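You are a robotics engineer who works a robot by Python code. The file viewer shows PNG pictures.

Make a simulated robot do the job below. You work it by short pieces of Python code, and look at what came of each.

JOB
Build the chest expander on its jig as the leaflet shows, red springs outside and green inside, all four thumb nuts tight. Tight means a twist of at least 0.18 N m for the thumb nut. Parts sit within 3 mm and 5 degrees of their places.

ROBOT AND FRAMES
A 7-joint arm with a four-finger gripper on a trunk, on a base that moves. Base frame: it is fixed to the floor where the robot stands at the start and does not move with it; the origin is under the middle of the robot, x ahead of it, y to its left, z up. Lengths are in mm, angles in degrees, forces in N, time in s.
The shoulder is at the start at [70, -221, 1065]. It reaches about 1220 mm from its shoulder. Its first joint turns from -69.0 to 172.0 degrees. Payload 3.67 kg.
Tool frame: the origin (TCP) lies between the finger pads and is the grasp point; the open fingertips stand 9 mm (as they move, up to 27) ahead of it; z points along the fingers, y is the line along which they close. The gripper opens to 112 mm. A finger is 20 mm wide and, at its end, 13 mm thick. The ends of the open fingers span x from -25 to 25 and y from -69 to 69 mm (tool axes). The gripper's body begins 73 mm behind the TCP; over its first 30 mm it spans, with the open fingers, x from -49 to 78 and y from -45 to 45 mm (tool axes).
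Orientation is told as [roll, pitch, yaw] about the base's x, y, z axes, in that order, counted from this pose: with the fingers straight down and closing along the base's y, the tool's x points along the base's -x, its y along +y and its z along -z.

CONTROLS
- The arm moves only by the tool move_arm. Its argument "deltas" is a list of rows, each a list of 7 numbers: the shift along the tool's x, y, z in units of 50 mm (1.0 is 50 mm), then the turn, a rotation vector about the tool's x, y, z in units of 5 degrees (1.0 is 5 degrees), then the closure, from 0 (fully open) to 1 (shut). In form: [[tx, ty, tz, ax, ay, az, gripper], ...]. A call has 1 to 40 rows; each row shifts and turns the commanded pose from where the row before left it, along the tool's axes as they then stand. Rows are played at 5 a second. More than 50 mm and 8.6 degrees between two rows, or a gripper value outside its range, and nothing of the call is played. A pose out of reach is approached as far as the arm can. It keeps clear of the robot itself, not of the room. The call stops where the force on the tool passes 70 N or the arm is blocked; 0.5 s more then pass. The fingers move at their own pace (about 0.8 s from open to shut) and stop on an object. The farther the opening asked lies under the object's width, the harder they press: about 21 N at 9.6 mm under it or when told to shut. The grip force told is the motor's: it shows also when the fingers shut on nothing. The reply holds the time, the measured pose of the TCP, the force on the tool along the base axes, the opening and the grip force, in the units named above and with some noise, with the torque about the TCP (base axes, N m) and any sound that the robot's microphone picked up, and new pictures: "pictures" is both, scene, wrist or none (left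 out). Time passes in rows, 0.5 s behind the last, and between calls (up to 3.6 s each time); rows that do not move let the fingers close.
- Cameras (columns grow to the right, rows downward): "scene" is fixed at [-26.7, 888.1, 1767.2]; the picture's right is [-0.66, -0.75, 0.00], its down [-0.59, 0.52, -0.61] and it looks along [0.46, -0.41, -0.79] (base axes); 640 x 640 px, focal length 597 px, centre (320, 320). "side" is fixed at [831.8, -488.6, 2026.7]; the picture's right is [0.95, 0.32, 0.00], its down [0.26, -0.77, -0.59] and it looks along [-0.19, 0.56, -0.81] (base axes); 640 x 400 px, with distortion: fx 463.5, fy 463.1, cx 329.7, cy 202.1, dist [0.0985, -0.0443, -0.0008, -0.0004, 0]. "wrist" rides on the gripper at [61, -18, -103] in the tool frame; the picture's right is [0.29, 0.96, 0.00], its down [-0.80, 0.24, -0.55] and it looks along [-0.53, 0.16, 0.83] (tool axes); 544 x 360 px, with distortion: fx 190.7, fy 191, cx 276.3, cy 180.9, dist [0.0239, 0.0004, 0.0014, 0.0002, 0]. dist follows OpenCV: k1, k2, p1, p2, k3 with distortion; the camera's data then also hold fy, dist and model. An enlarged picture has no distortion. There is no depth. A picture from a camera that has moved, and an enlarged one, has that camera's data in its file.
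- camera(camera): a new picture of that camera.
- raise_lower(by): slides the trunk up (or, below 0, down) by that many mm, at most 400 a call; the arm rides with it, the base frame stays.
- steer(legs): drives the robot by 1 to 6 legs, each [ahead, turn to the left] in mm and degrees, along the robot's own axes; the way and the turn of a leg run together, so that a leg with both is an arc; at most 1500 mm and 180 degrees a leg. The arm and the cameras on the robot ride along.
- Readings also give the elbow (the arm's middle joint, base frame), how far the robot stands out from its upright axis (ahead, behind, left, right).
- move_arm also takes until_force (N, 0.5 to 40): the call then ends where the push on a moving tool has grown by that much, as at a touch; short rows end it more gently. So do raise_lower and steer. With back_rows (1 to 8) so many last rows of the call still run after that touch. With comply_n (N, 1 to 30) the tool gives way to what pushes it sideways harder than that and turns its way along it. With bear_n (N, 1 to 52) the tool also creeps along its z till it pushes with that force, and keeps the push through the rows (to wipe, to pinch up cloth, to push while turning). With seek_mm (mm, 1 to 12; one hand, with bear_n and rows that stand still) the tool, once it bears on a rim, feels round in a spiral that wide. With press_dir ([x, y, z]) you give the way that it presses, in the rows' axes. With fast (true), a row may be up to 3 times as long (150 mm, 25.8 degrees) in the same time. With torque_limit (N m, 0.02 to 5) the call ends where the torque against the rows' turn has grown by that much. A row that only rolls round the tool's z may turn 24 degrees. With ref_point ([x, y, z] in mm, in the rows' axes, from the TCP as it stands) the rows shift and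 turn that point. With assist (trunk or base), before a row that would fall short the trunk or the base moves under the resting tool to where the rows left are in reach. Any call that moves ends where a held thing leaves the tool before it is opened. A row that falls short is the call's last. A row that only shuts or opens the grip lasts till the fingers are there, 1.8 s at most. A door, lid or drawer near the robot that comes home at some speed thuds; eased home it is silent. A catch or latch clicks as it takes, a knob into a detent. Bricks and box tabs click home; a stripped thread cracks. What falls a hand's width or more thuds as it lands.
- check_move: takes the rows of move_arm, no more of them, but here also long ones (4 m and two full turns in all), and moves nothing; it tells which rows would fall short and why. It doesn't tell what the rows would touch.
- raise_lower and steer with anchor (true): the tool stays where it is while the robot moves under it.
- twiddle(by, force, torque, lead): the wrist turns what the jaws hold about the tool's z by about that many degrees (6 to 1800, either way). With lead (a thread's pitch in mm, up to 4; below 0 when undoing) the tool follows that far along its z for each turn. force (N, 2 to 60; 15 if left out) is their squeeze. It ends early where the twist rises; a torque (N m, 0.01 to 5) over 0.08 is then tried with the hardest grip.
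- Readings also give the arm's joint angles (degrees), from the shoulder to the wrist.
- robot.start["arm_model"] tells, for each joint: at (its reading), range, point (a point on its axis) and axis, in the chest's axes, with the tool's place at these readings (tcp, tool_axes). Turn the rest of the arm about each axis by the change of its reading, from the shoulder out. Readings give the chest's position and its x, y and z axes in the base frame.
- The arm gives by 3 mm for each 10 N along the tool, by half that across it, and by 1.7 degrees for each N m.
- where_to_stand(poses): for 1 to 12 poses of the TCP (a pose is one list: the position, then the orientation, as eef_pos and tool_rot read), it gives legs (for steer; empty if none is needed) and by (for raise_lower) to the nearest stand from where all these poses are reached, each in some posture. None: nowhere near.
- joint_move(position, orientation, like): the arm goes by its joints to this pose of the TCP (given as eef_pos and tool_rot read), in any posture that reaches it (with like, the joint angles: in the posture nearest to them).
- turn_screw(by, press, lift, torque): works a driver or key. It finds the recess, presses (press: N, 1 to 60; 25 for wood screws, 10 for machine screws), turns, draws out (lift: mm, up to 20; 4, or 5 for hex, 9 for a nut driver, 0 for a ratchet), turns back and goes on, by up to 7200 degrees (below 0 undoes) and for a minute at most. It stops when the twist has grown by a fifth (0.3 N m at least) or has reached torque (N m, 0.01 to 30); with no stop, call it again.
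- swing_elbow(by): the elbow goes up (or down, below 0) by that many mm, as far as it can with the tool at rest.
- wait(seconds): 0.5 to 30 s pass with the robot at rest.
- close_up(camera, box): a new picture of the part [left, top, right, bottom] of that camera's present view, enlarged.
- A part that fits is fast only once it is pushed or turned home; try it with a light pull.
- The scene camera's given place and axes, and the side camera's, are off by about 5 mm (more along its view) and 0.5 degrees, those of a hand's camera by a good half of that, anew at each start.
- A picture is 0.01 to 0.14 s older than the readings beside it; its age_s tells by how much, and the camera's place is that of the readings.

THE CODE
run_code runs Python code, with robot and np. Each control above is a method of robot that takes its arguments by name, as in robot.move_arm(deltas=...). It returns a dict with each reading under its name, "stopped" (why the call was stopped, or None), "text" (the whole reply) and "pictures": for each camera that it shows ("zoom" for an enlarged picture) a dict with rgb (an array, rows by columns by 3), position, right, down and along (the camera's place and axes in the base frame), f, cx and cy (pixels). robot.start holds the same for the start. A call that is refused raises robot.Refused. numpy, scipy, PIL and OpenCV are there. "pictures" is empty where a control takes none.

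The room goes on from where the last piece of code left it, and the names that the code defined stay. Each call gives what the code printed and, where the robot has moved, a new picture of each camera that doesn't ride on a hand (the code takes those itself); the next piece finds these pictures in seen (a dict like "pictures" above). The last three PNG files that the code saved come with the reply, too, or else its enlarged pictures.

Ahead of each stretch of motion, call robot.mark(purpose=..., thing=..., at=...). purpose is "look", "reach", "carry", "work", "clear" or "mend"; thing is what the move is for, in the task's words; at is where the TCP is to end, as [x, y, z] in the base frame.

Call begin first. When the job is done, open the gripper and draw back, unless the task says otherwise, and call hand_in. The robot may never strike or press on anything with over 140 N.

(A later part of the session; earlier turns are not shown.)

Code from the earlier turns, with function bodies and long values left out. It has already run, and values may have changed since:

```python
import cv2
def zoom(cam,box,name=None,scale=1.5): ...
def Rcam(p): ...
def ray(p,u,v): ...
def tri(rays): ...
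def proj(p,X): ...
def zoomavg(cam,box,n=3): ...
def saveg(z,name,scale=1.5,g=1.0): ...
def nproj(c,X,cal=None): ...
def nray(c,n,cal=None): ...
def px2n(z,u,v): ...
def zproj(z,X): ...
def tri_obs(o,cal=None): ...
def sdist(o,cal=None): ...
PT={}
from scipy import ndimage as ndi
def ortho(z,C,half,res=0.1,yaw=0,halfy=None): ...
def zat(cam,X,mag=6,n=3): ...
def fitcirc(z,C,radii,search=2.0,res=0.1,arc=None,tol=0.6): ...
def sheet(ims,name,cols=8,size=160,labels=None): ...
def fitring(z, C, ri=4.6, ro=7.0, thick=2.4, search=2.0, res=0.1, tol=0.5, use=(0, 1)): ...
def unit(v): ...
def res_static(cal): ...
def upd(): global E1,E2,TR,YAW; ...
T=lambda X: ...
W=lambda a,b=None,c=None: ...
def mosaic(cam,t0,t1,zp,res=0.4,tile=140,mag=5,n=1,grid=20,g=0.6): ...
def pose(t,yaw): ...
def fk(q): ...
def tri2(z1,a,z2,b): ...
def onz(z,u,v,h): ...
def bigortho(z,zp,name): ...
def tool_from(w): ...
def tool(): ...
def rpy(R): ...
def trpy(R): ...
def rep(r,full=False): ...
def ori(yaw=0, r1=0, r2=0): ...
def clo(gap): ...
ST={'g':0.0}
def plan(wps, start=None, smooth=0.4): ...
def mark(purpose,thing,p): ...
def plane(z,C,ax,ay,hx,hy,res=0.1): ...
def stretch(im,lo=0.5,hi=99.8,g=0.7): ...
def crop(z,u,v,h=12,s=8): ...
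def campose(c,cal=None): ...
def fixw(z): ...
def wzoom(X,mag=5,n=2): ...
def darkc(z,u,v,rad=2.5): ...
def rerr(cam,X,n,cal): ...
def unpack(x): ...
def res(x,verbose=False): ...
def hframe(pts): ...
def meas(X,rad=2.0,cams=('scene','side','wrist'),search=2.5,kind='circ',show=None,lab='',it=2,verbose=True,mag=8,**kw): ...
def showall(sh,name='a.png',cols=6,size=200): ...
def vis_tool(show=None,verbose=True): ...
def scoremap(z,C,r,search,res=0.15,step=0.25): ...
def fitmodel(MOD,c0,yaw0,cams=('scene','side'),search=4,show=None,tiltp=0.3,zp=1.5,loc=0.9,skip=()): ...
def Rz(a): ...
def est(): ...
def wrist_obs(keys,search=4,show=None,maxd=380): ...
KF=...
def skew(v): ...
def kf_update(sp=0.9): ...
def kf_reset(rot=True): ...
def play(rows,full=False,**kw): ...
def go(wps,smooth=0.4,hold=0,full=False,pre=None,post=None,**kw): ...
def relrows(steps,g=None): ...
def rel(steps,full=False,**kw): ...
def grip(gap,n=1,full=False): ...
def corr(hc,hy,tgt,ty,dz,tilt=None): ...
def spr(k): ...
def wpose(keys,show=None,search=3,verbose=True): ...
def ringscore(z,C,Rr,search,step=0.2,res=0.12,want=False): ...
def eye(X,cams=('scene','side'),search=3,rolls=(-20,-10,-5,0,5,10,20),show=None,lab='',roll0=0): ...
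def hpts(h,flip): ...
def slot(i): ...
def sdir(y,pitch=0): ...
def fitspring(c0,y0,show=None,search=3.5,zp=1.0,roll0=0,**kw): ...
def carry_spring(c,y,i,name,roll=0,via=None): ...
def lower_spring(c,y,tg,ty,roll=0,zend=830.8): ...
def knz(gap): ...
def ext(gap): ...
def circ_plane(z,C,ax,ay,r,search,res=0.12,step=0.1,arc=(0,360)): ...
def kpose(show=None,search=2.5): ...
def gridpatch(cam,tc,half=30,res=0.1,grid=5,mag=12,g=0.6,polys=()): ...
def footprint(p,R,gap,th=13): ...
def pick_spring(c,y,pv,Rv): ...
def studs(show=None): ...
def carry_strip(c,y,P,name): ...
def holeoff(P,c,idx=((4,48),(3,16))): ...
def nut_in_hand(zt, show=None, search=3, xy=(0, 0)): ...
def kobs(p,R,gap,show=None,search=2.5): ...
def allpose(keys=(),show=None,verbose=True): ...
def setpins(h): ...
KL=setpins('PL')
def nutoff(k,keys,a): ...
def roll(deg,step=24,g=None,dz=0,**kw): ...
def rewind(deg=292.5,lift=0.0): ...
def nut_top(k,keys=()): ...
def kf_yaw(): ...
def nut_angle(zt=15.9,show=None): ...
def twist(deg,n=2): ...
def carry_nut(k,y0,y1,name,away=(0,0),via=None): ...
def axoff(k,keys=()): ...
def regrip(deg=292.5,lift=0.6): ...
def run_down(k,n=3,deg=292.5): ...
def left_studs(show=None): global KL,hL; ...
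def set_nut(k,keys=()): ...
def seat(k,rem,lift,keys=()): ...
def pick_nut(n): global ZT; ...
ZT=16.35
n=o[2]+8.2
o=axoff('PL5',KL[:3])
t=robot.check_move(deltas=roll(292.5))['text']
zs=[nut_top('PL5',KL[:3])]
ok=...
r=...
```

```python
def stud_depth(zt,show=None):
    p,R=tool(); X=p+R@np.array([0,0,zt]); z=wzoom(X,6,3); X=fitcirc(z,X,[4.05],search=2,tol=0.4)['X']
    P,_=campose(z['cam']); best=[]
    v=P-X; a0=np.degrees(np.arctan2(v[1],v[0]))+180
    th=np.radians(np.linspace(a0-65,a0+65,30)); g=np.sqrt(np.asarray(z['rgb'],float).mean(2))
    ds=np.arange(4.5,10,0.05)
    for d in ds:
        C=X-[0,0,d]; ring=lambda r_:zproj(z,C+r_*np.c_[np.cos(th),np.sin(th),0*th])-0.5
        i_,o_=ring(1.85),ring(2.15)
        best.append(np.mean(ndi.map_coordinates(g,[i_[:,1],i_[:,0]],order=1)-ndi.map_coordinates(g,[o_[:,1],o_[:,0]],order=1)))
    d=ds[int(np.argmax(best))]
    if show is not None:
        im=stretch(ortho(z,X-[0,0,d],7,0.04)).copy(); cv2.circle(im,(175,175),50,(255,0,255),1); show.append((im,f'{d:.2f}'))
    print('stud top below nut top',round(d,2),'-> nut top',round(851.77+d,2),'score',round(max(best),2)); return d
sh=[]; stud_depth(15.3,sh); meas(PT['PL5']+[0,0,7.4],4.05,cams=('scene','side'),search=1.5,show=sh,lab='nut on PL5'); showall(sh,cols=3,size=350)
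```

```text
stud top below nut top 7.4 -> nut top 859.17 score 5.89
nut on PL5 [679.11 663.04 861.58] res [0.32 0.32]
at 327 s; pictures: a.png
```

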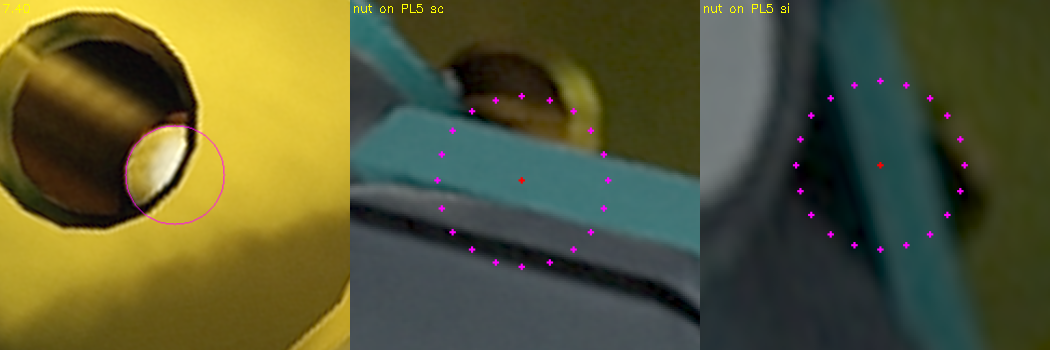

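```python
regrip(292.5,0.5)
r=play(roll(292.5,dz=292.5/360+0.1),torque_limit=0.16); print(r['joint angles']); d3=stud_depth(15.6)
if not r['stopped'] and d3<7.0:
    r,z=seat('PL5',211,0.0,KL); d4=stud_depth(15.6)
    if r['stopped'] and d4<6.4: r=twist(12,3)
saveg(wzoom(PT['PL5'],3,1),'c.png',1.6,0.7)
```

```text
t 331.3 stop None | T [680.82 664.16 874.15] rpy [ 0.03  0.25 52.14] | F [-1.5, 0.2, 0.9] M [-0.01, 0.01, 0.02] gap 22.6 grip 20.8
    {'mean force': [-0.38, 0.23, 0.45], "joints allow a turn about the tool's z of": [350.0, -20.0]}
    rows 16 innov [-0.21  0.57 -0.51] [-0.2   0.03  0.1 ] cmd [681.19 663.73 875.4 ] [ 0.06  0.05 52.04] q7 -150.3
t 334.4 stop None | T [680.2  665.43 874.62] rpy [ -0.02  -0.12 119.34] | F [-2.6, 1.3, 4.9] M [0.0, 0.0, 0.04] gap 22.6 grip 20.5
    {"joints allow a turn about the tool's z of": [50.0, -310.0]}
    rows 13 innov [-0.94  0.72 -0.37] [ 0.2 -0.1 -0.2] cmd [681.05 663.84 874.4 ] [  0.06  -0.04 119.54] q7 128.3
[124.8, -7.6, 50.7, 88.0, 135.0, 55.9, 128.3]
stud top below nut top 6.65 -> nut top 858.42 score 5.88
t 338.8 stop None | T [681.36 664.24 872.36] rpy [ 0.22  0.1  52.39] | F [-0.6, -0.2, 0.2] M [0.02, -0.03, -0.05] gap 22.6 grip 20.5
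    {'mean force': [0.22, -0.16, 0.21], "joints allow a turn about the tool's z of": [350.0, -20.0]}
    rows 16 innov [ 0.2   0.28 -1.47] [0.01 0.19 0.33] cmd [681.08 663.88 874.1 ] [ 0.07  0.05 52.05] q7 -150.4
t 342.7 stop stopped in row 15: the torque grew by the amount asked; the commanded pose is now the measured one | T [681.07 663.47 872.53] rpy [  -0.27    0.08 -158.  ] | F [1.0, 0.5, -0.1] M [0.02, 0.0, -0.09] gap 22.6 grip 21.0
    {"joints allow a turn about the tool's z of": [140.0, -230.0], 'stopped in row 15': 'the torque grew by the amount asked; the commanded pose is now the measured one'}
    rows 27 innov [-0.1  -0.27 -1.24] [ 0.3  -0.07  2.92] cmd [681.   663.84 872.18] [  -0.05   -0.07 -160.78] q7 54.6
nut in hand [-0.91  0.12 16.35] [4.15] [-1.56  0.25 16.35] [11.3]
   PL4 [-0.29 -3.05]
seen pose [679.98 665.04 872.65] [  -0.33    0.11 -158.08] vs cmd [-1.    1.43  0.48] ['sc', 'sc', 'sc', 'sc', 'sc', 'sc', 'si', 'si', 'si', 'si', 'si'] 1 max res (sigmas) [ 3.4  8.4 13.4]
>> nut top z 857.53 zt 15.12 axis off [-0.13  0.99]
yaw -158.0284351669269 (np.float64(12.25), np.float64(11.62), np.float32(0.71)) [114.4, -0.9, 63.6, 88.1, 117.7, 66.3, 54.6]
stud top below nut top 6.05 -> nut top 857.82 score 4.27
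yaw -169.3 twist 0.21 F [-1.3, -0.1, 2.8] gap 22.7 nut phase in hand (np.float64(8.75), np.float64(11.62), np.float32(0.72)) None []
at 344 s; pictures: scene, side, c.png
```

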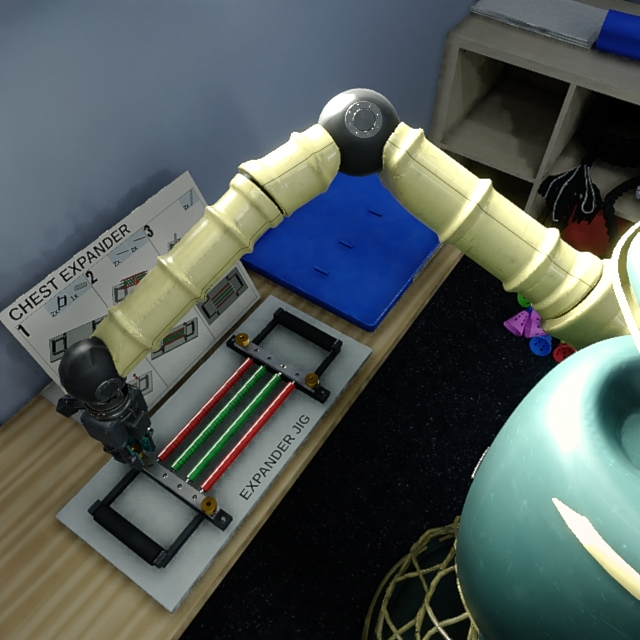

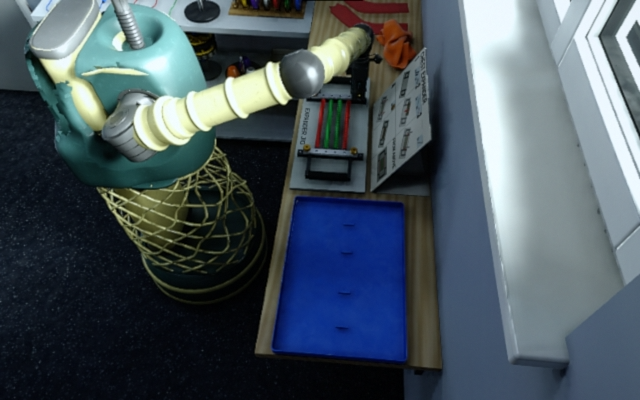

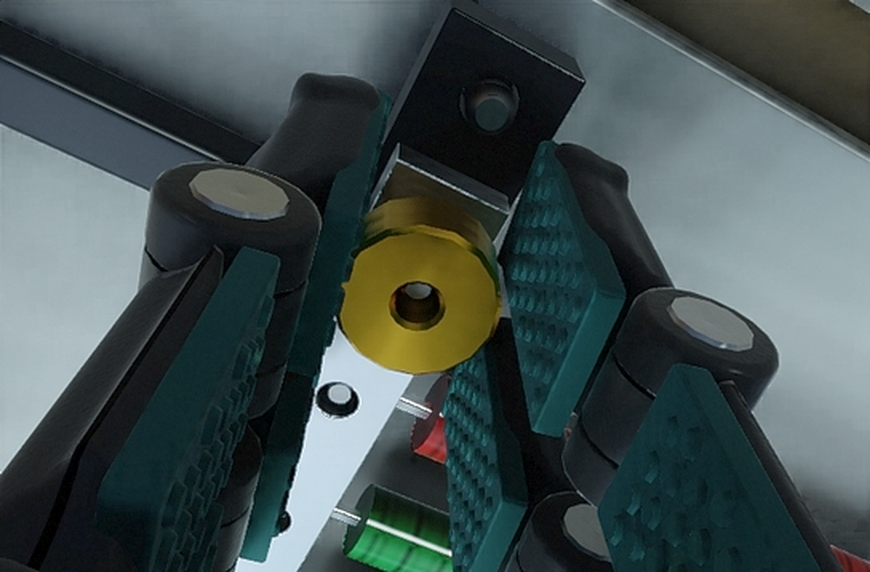

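```python
print(T(KF['p']))
```

```text
[680.98 663.61 872.17]
at 344 s; pictures: none, as the robot has not moved
```

```python
mark('work','fourth thumb nut',KF['p'])
r=twist(18,5)
print(r['text'])
```

```text
yaw 172.92 twist 0.28 F [-0.2, 0.4, 0.0] gap 22.7 nut phase in hand (np.float64(20.25), np.float64(11.66), np.float32(0.65)) None []
t: 344.9
eef_pos: [497.2, 808.8, 872.6]
tool_rot: [-0.3, -0.1, -173.0]
ft_force: [-0.2, 0.4, 0.0]
moment: [0.02, -0.01, 0.28]
finger_gap: 22.7
grasp_force: 20.7
joint angles: [117.2, -2.3, 60.1, 88.2, 122.0, 63.3, 81.6]
elbow: [458.8, 374.9, 1291.3]
joints allow a turn about the tool's z of: [110.0, -260.0]
trunk travel left (down, up): [-518.0, 322.0]
robot x, y, heading: [-109.5, 414.0, 13.3]
stands out: [768.0, 280.0, 307.0, 300.0]
chest position: [-105.5, 410.3, 1069.7]
chest axes: [[0.9729, 0.2313, 0.0], [-0.2313, 0.9729, 0.0], [0.0, 0.0, 1.0]]
at 345 s; pictures: scene, side, 2598_zoom.png, 2599_zoom.png
```

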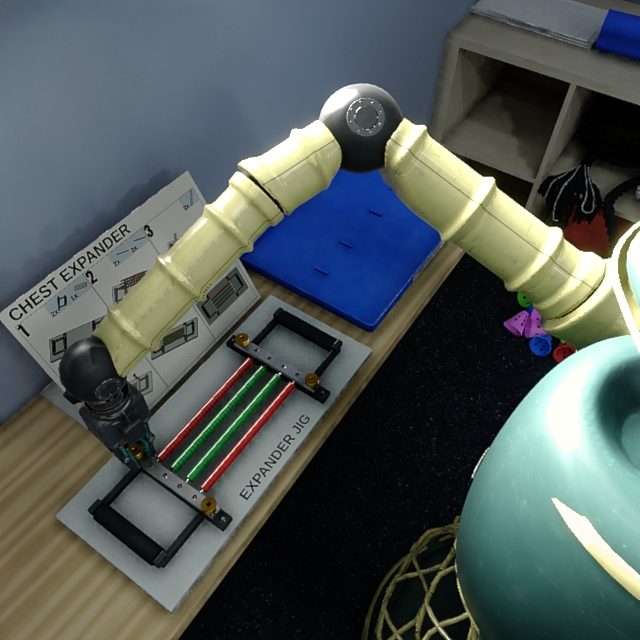

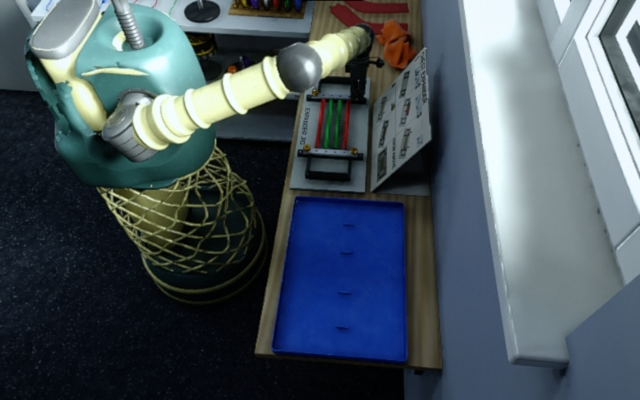

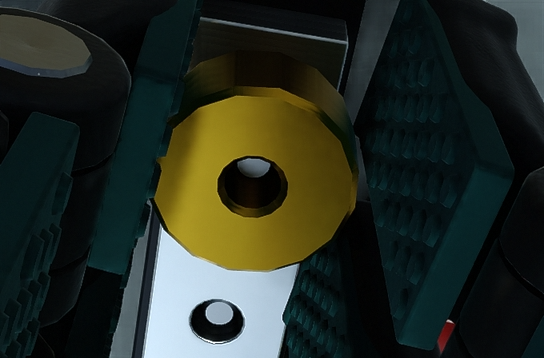

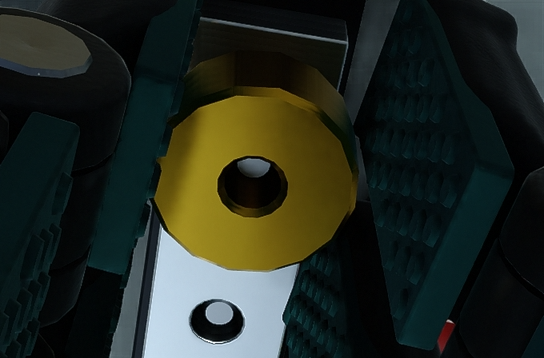

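```python
p,R=est(); print(T(p),trpy(R))
```

```text
[680.49 662.86 872.48] [ -0.31  -0.12 172.92]
at 345 s; pictures: none, as the robot has not moved
```

```python
kf_reset(True)
p0=KF['p'].copy()
tgt=W(540,620,1000)
wps=[(p0+[0,0,40],None,90,None),(p0+[0,0,60],None,140,0.0),(tgt,None,190,0.0)]
g0=ST['g']; ST['g']=clo(31.5)
rows,path,end=plan(wps,(KF['p'],KF['R']))
ST['g']=g0
for a,b in zip(rows,path): print(T(b),round(a[6],2))
c=robot.check_move(deltas=rows); print(c['text'])
```

```text
[680.49 662.86 876.72] 0.72
[680.49 662.86 888.66] 0.72
[680.49 662.86 905.55] 0.72
[676.16 661.54 924.75] 0.72
[658.02 656.   942.68] 0.0
[629.05 647.17 957.2 ] 0.0
[599.37 638.11 971.47] 0.0
[569.68 629.06 985.73] 0.0
[547.77 622.37 996.26] 0.0
[ 540.  620. 1000.] 0.0
every row is in reach
at 345 s; pictures: scene, side
```

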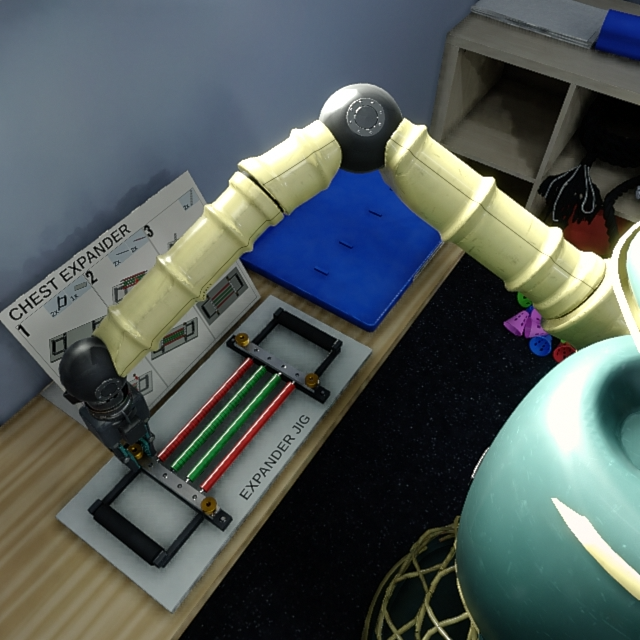

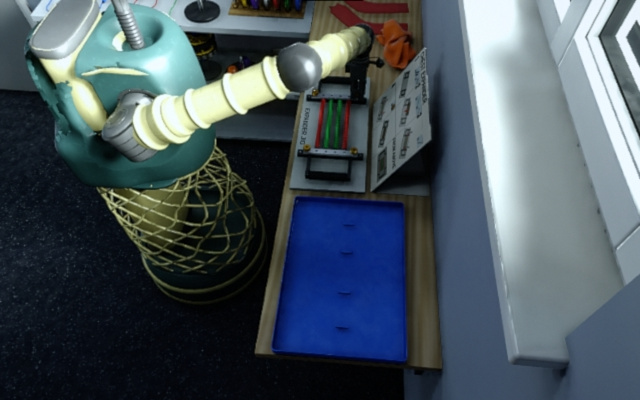

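```python
tgt=W(630,650,1070)
wps=[(p0+[0,0,40],None,100,None),(p0+[0,0,60],None,150,0.0),(tgt,None,190,0.0)]
g0=ST['g']; ST['g']=clo(31.5)
rows,path,end=plan(wps,(KF['p'],KF['R']))
ST['g']=g0
c=robot.check_move(deltas=rows); print(c['text'])
if 'every row is in reach' in c['text']:
    mark('clear','fourth thumb nut',tgt)
    r=go(wps,pre=31.5,full=True)
```

```text
every row is in reach
t: 347.7
eef_pos: [452.8, 785.1, 1071.9]
tool_rot: [-0.4, -0.2, -173.6]
ft_force: [-0.3, 0.6, -0.4]
moment: [0.02, 0.03, 0.01]
finger_gap: 112.0
grasp_force: 0.0
joint angles: [129.3, 2.8, 69.3, 90.6, 130.8, 75.2, 81.9]
elbow: [414.5, 315.4, 1390.7]
joints allow a turn about the tool's z of: [110.0, -260.0]
trunk travel left (down, up): [-518.0, 322.0]
robot x, y, heading: [-109.5, 414.0, 13.3]
stands out: [719.0, 280.0, 316.0, 302.0]
chest position: [-105.1, 410.4, 1069.7]
chest axes: [[0.9729, 0.2314, -0.0004], [-0.2314, 0.9729, 0.0001], [0.0004, 0.0, 1.0]]
    rows 10 innov [0.69 1.33 1.63] [ 0.05  0.09 -0.62] cmd [ 630.45  650.85 1070.87] [ -0.28  -0.2  172.62] q7 81.9
at 348 s; pictures: scene, side
```

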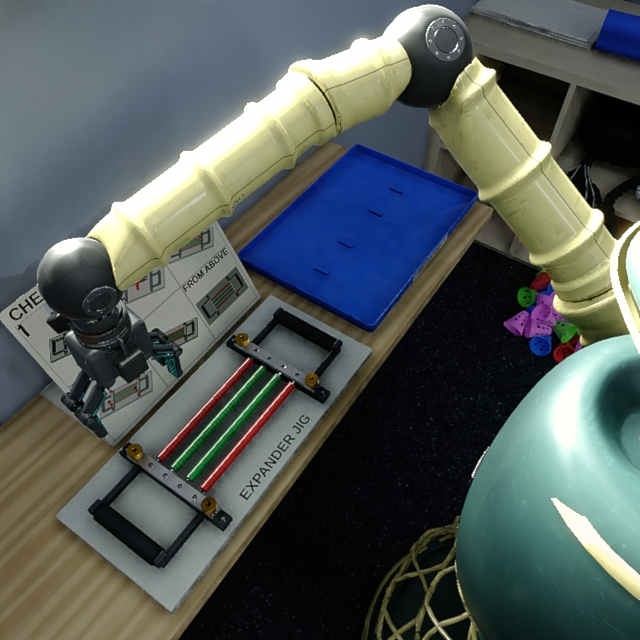

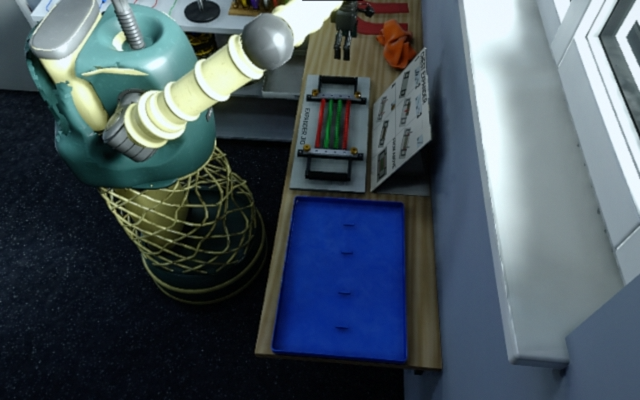

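```python
from PIL import Image
a=robot.close_up(camera='scene',box=[70,290,360,580])['pictures']['zoom']['rgb']
b=robot.close_up(camera='scene',box=[170,240,276,346])['pictures']['zoom']['rgb']
c=robot.close_up(camera='side',box=[240,65,440,190])['pictures']['zoom']['rgb']
for n,i in (('fin_a',a),('fin_b',b),('fin_c',c)):
    Image.fromarray((255*(i/255.)**0.75).astype(np.uint8)).save(n+'.png')
```

```text
at 348 s; pictures: fin_a.png, fin_b.png, fin_c.png
```

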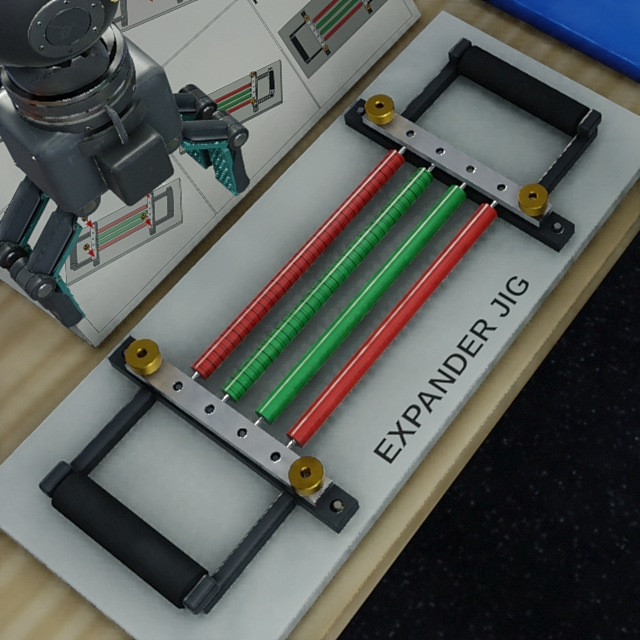

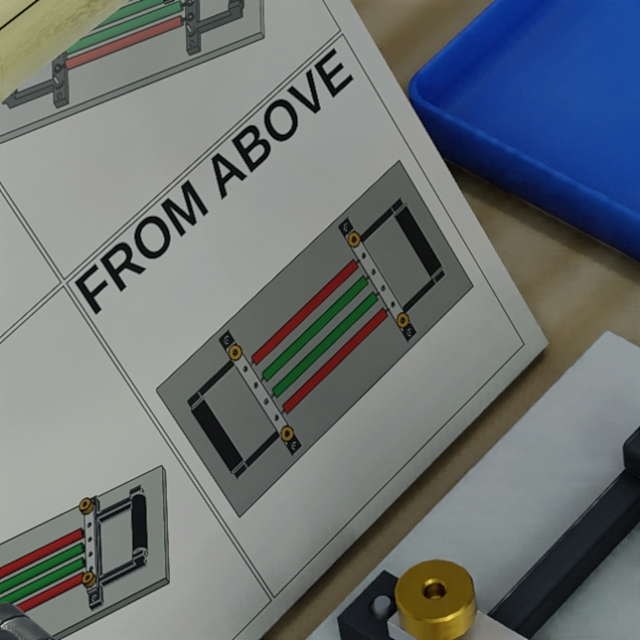

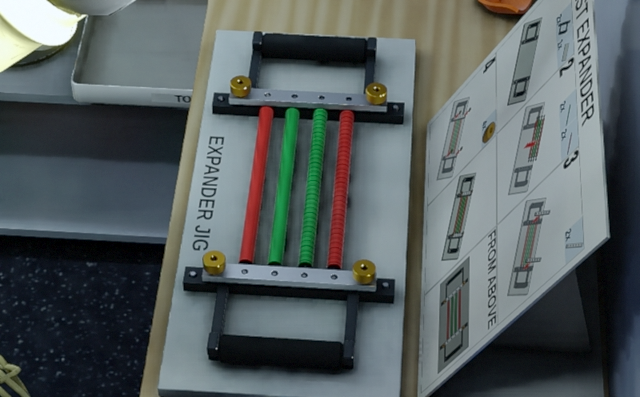

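```python
M=mosaic('scene',(460,240),(740,810),835,0.5,mag=4,grid=0,g=0.8)
for k in ('PL0','PL5','PR0','PR5'):
    try:
        o=meas(PT[k]+[0,0,6],4.05,cams=('scene','side'),search=1.5)
        print(k,'stud',T(PT[k]),'->',o)
    except Exception as e: print(k,'err',e)
w=robot.camera(camera='wrist')['pictures']['wrist']['rgb']
Image.fromarray(w).save('fin_w.png')
Image.fromarray(np.rot90(M)).save('fin_m.png')
```

```text
[520.22 664.92 858.07] res [0.09 0.09]
PL0 stud [520.1  664.61 851.77] -> [341.84 771.94 858.07]
 [680.29 664.36 858.07] res [0.08 0.08]
PL5 stud [680.1  664.19 851.77] -> [497.18 810.54 858.07]
 [519.5  384.65 857.79] res [0.03 0.03]
PR0 stud [518.92 384.6  851.72] -> [409.67 500.01 857.79]
 [679.6  383.99 857.87] res [0. 0.]
PR5 stud [678.82 384.55 851.82] -> [565.07 538.52 857.87]
at 348 s; pictures: fin_w.png, fin_m.png
```

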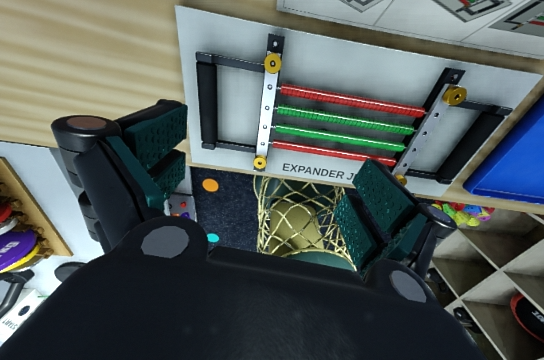

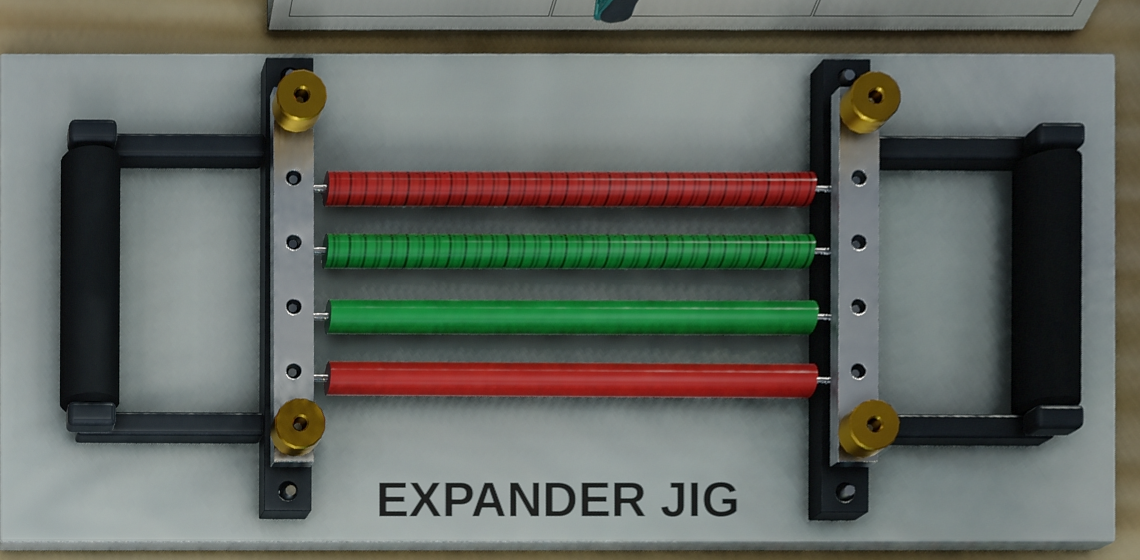

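Request:
hand_in()

```text
Handed in.
```

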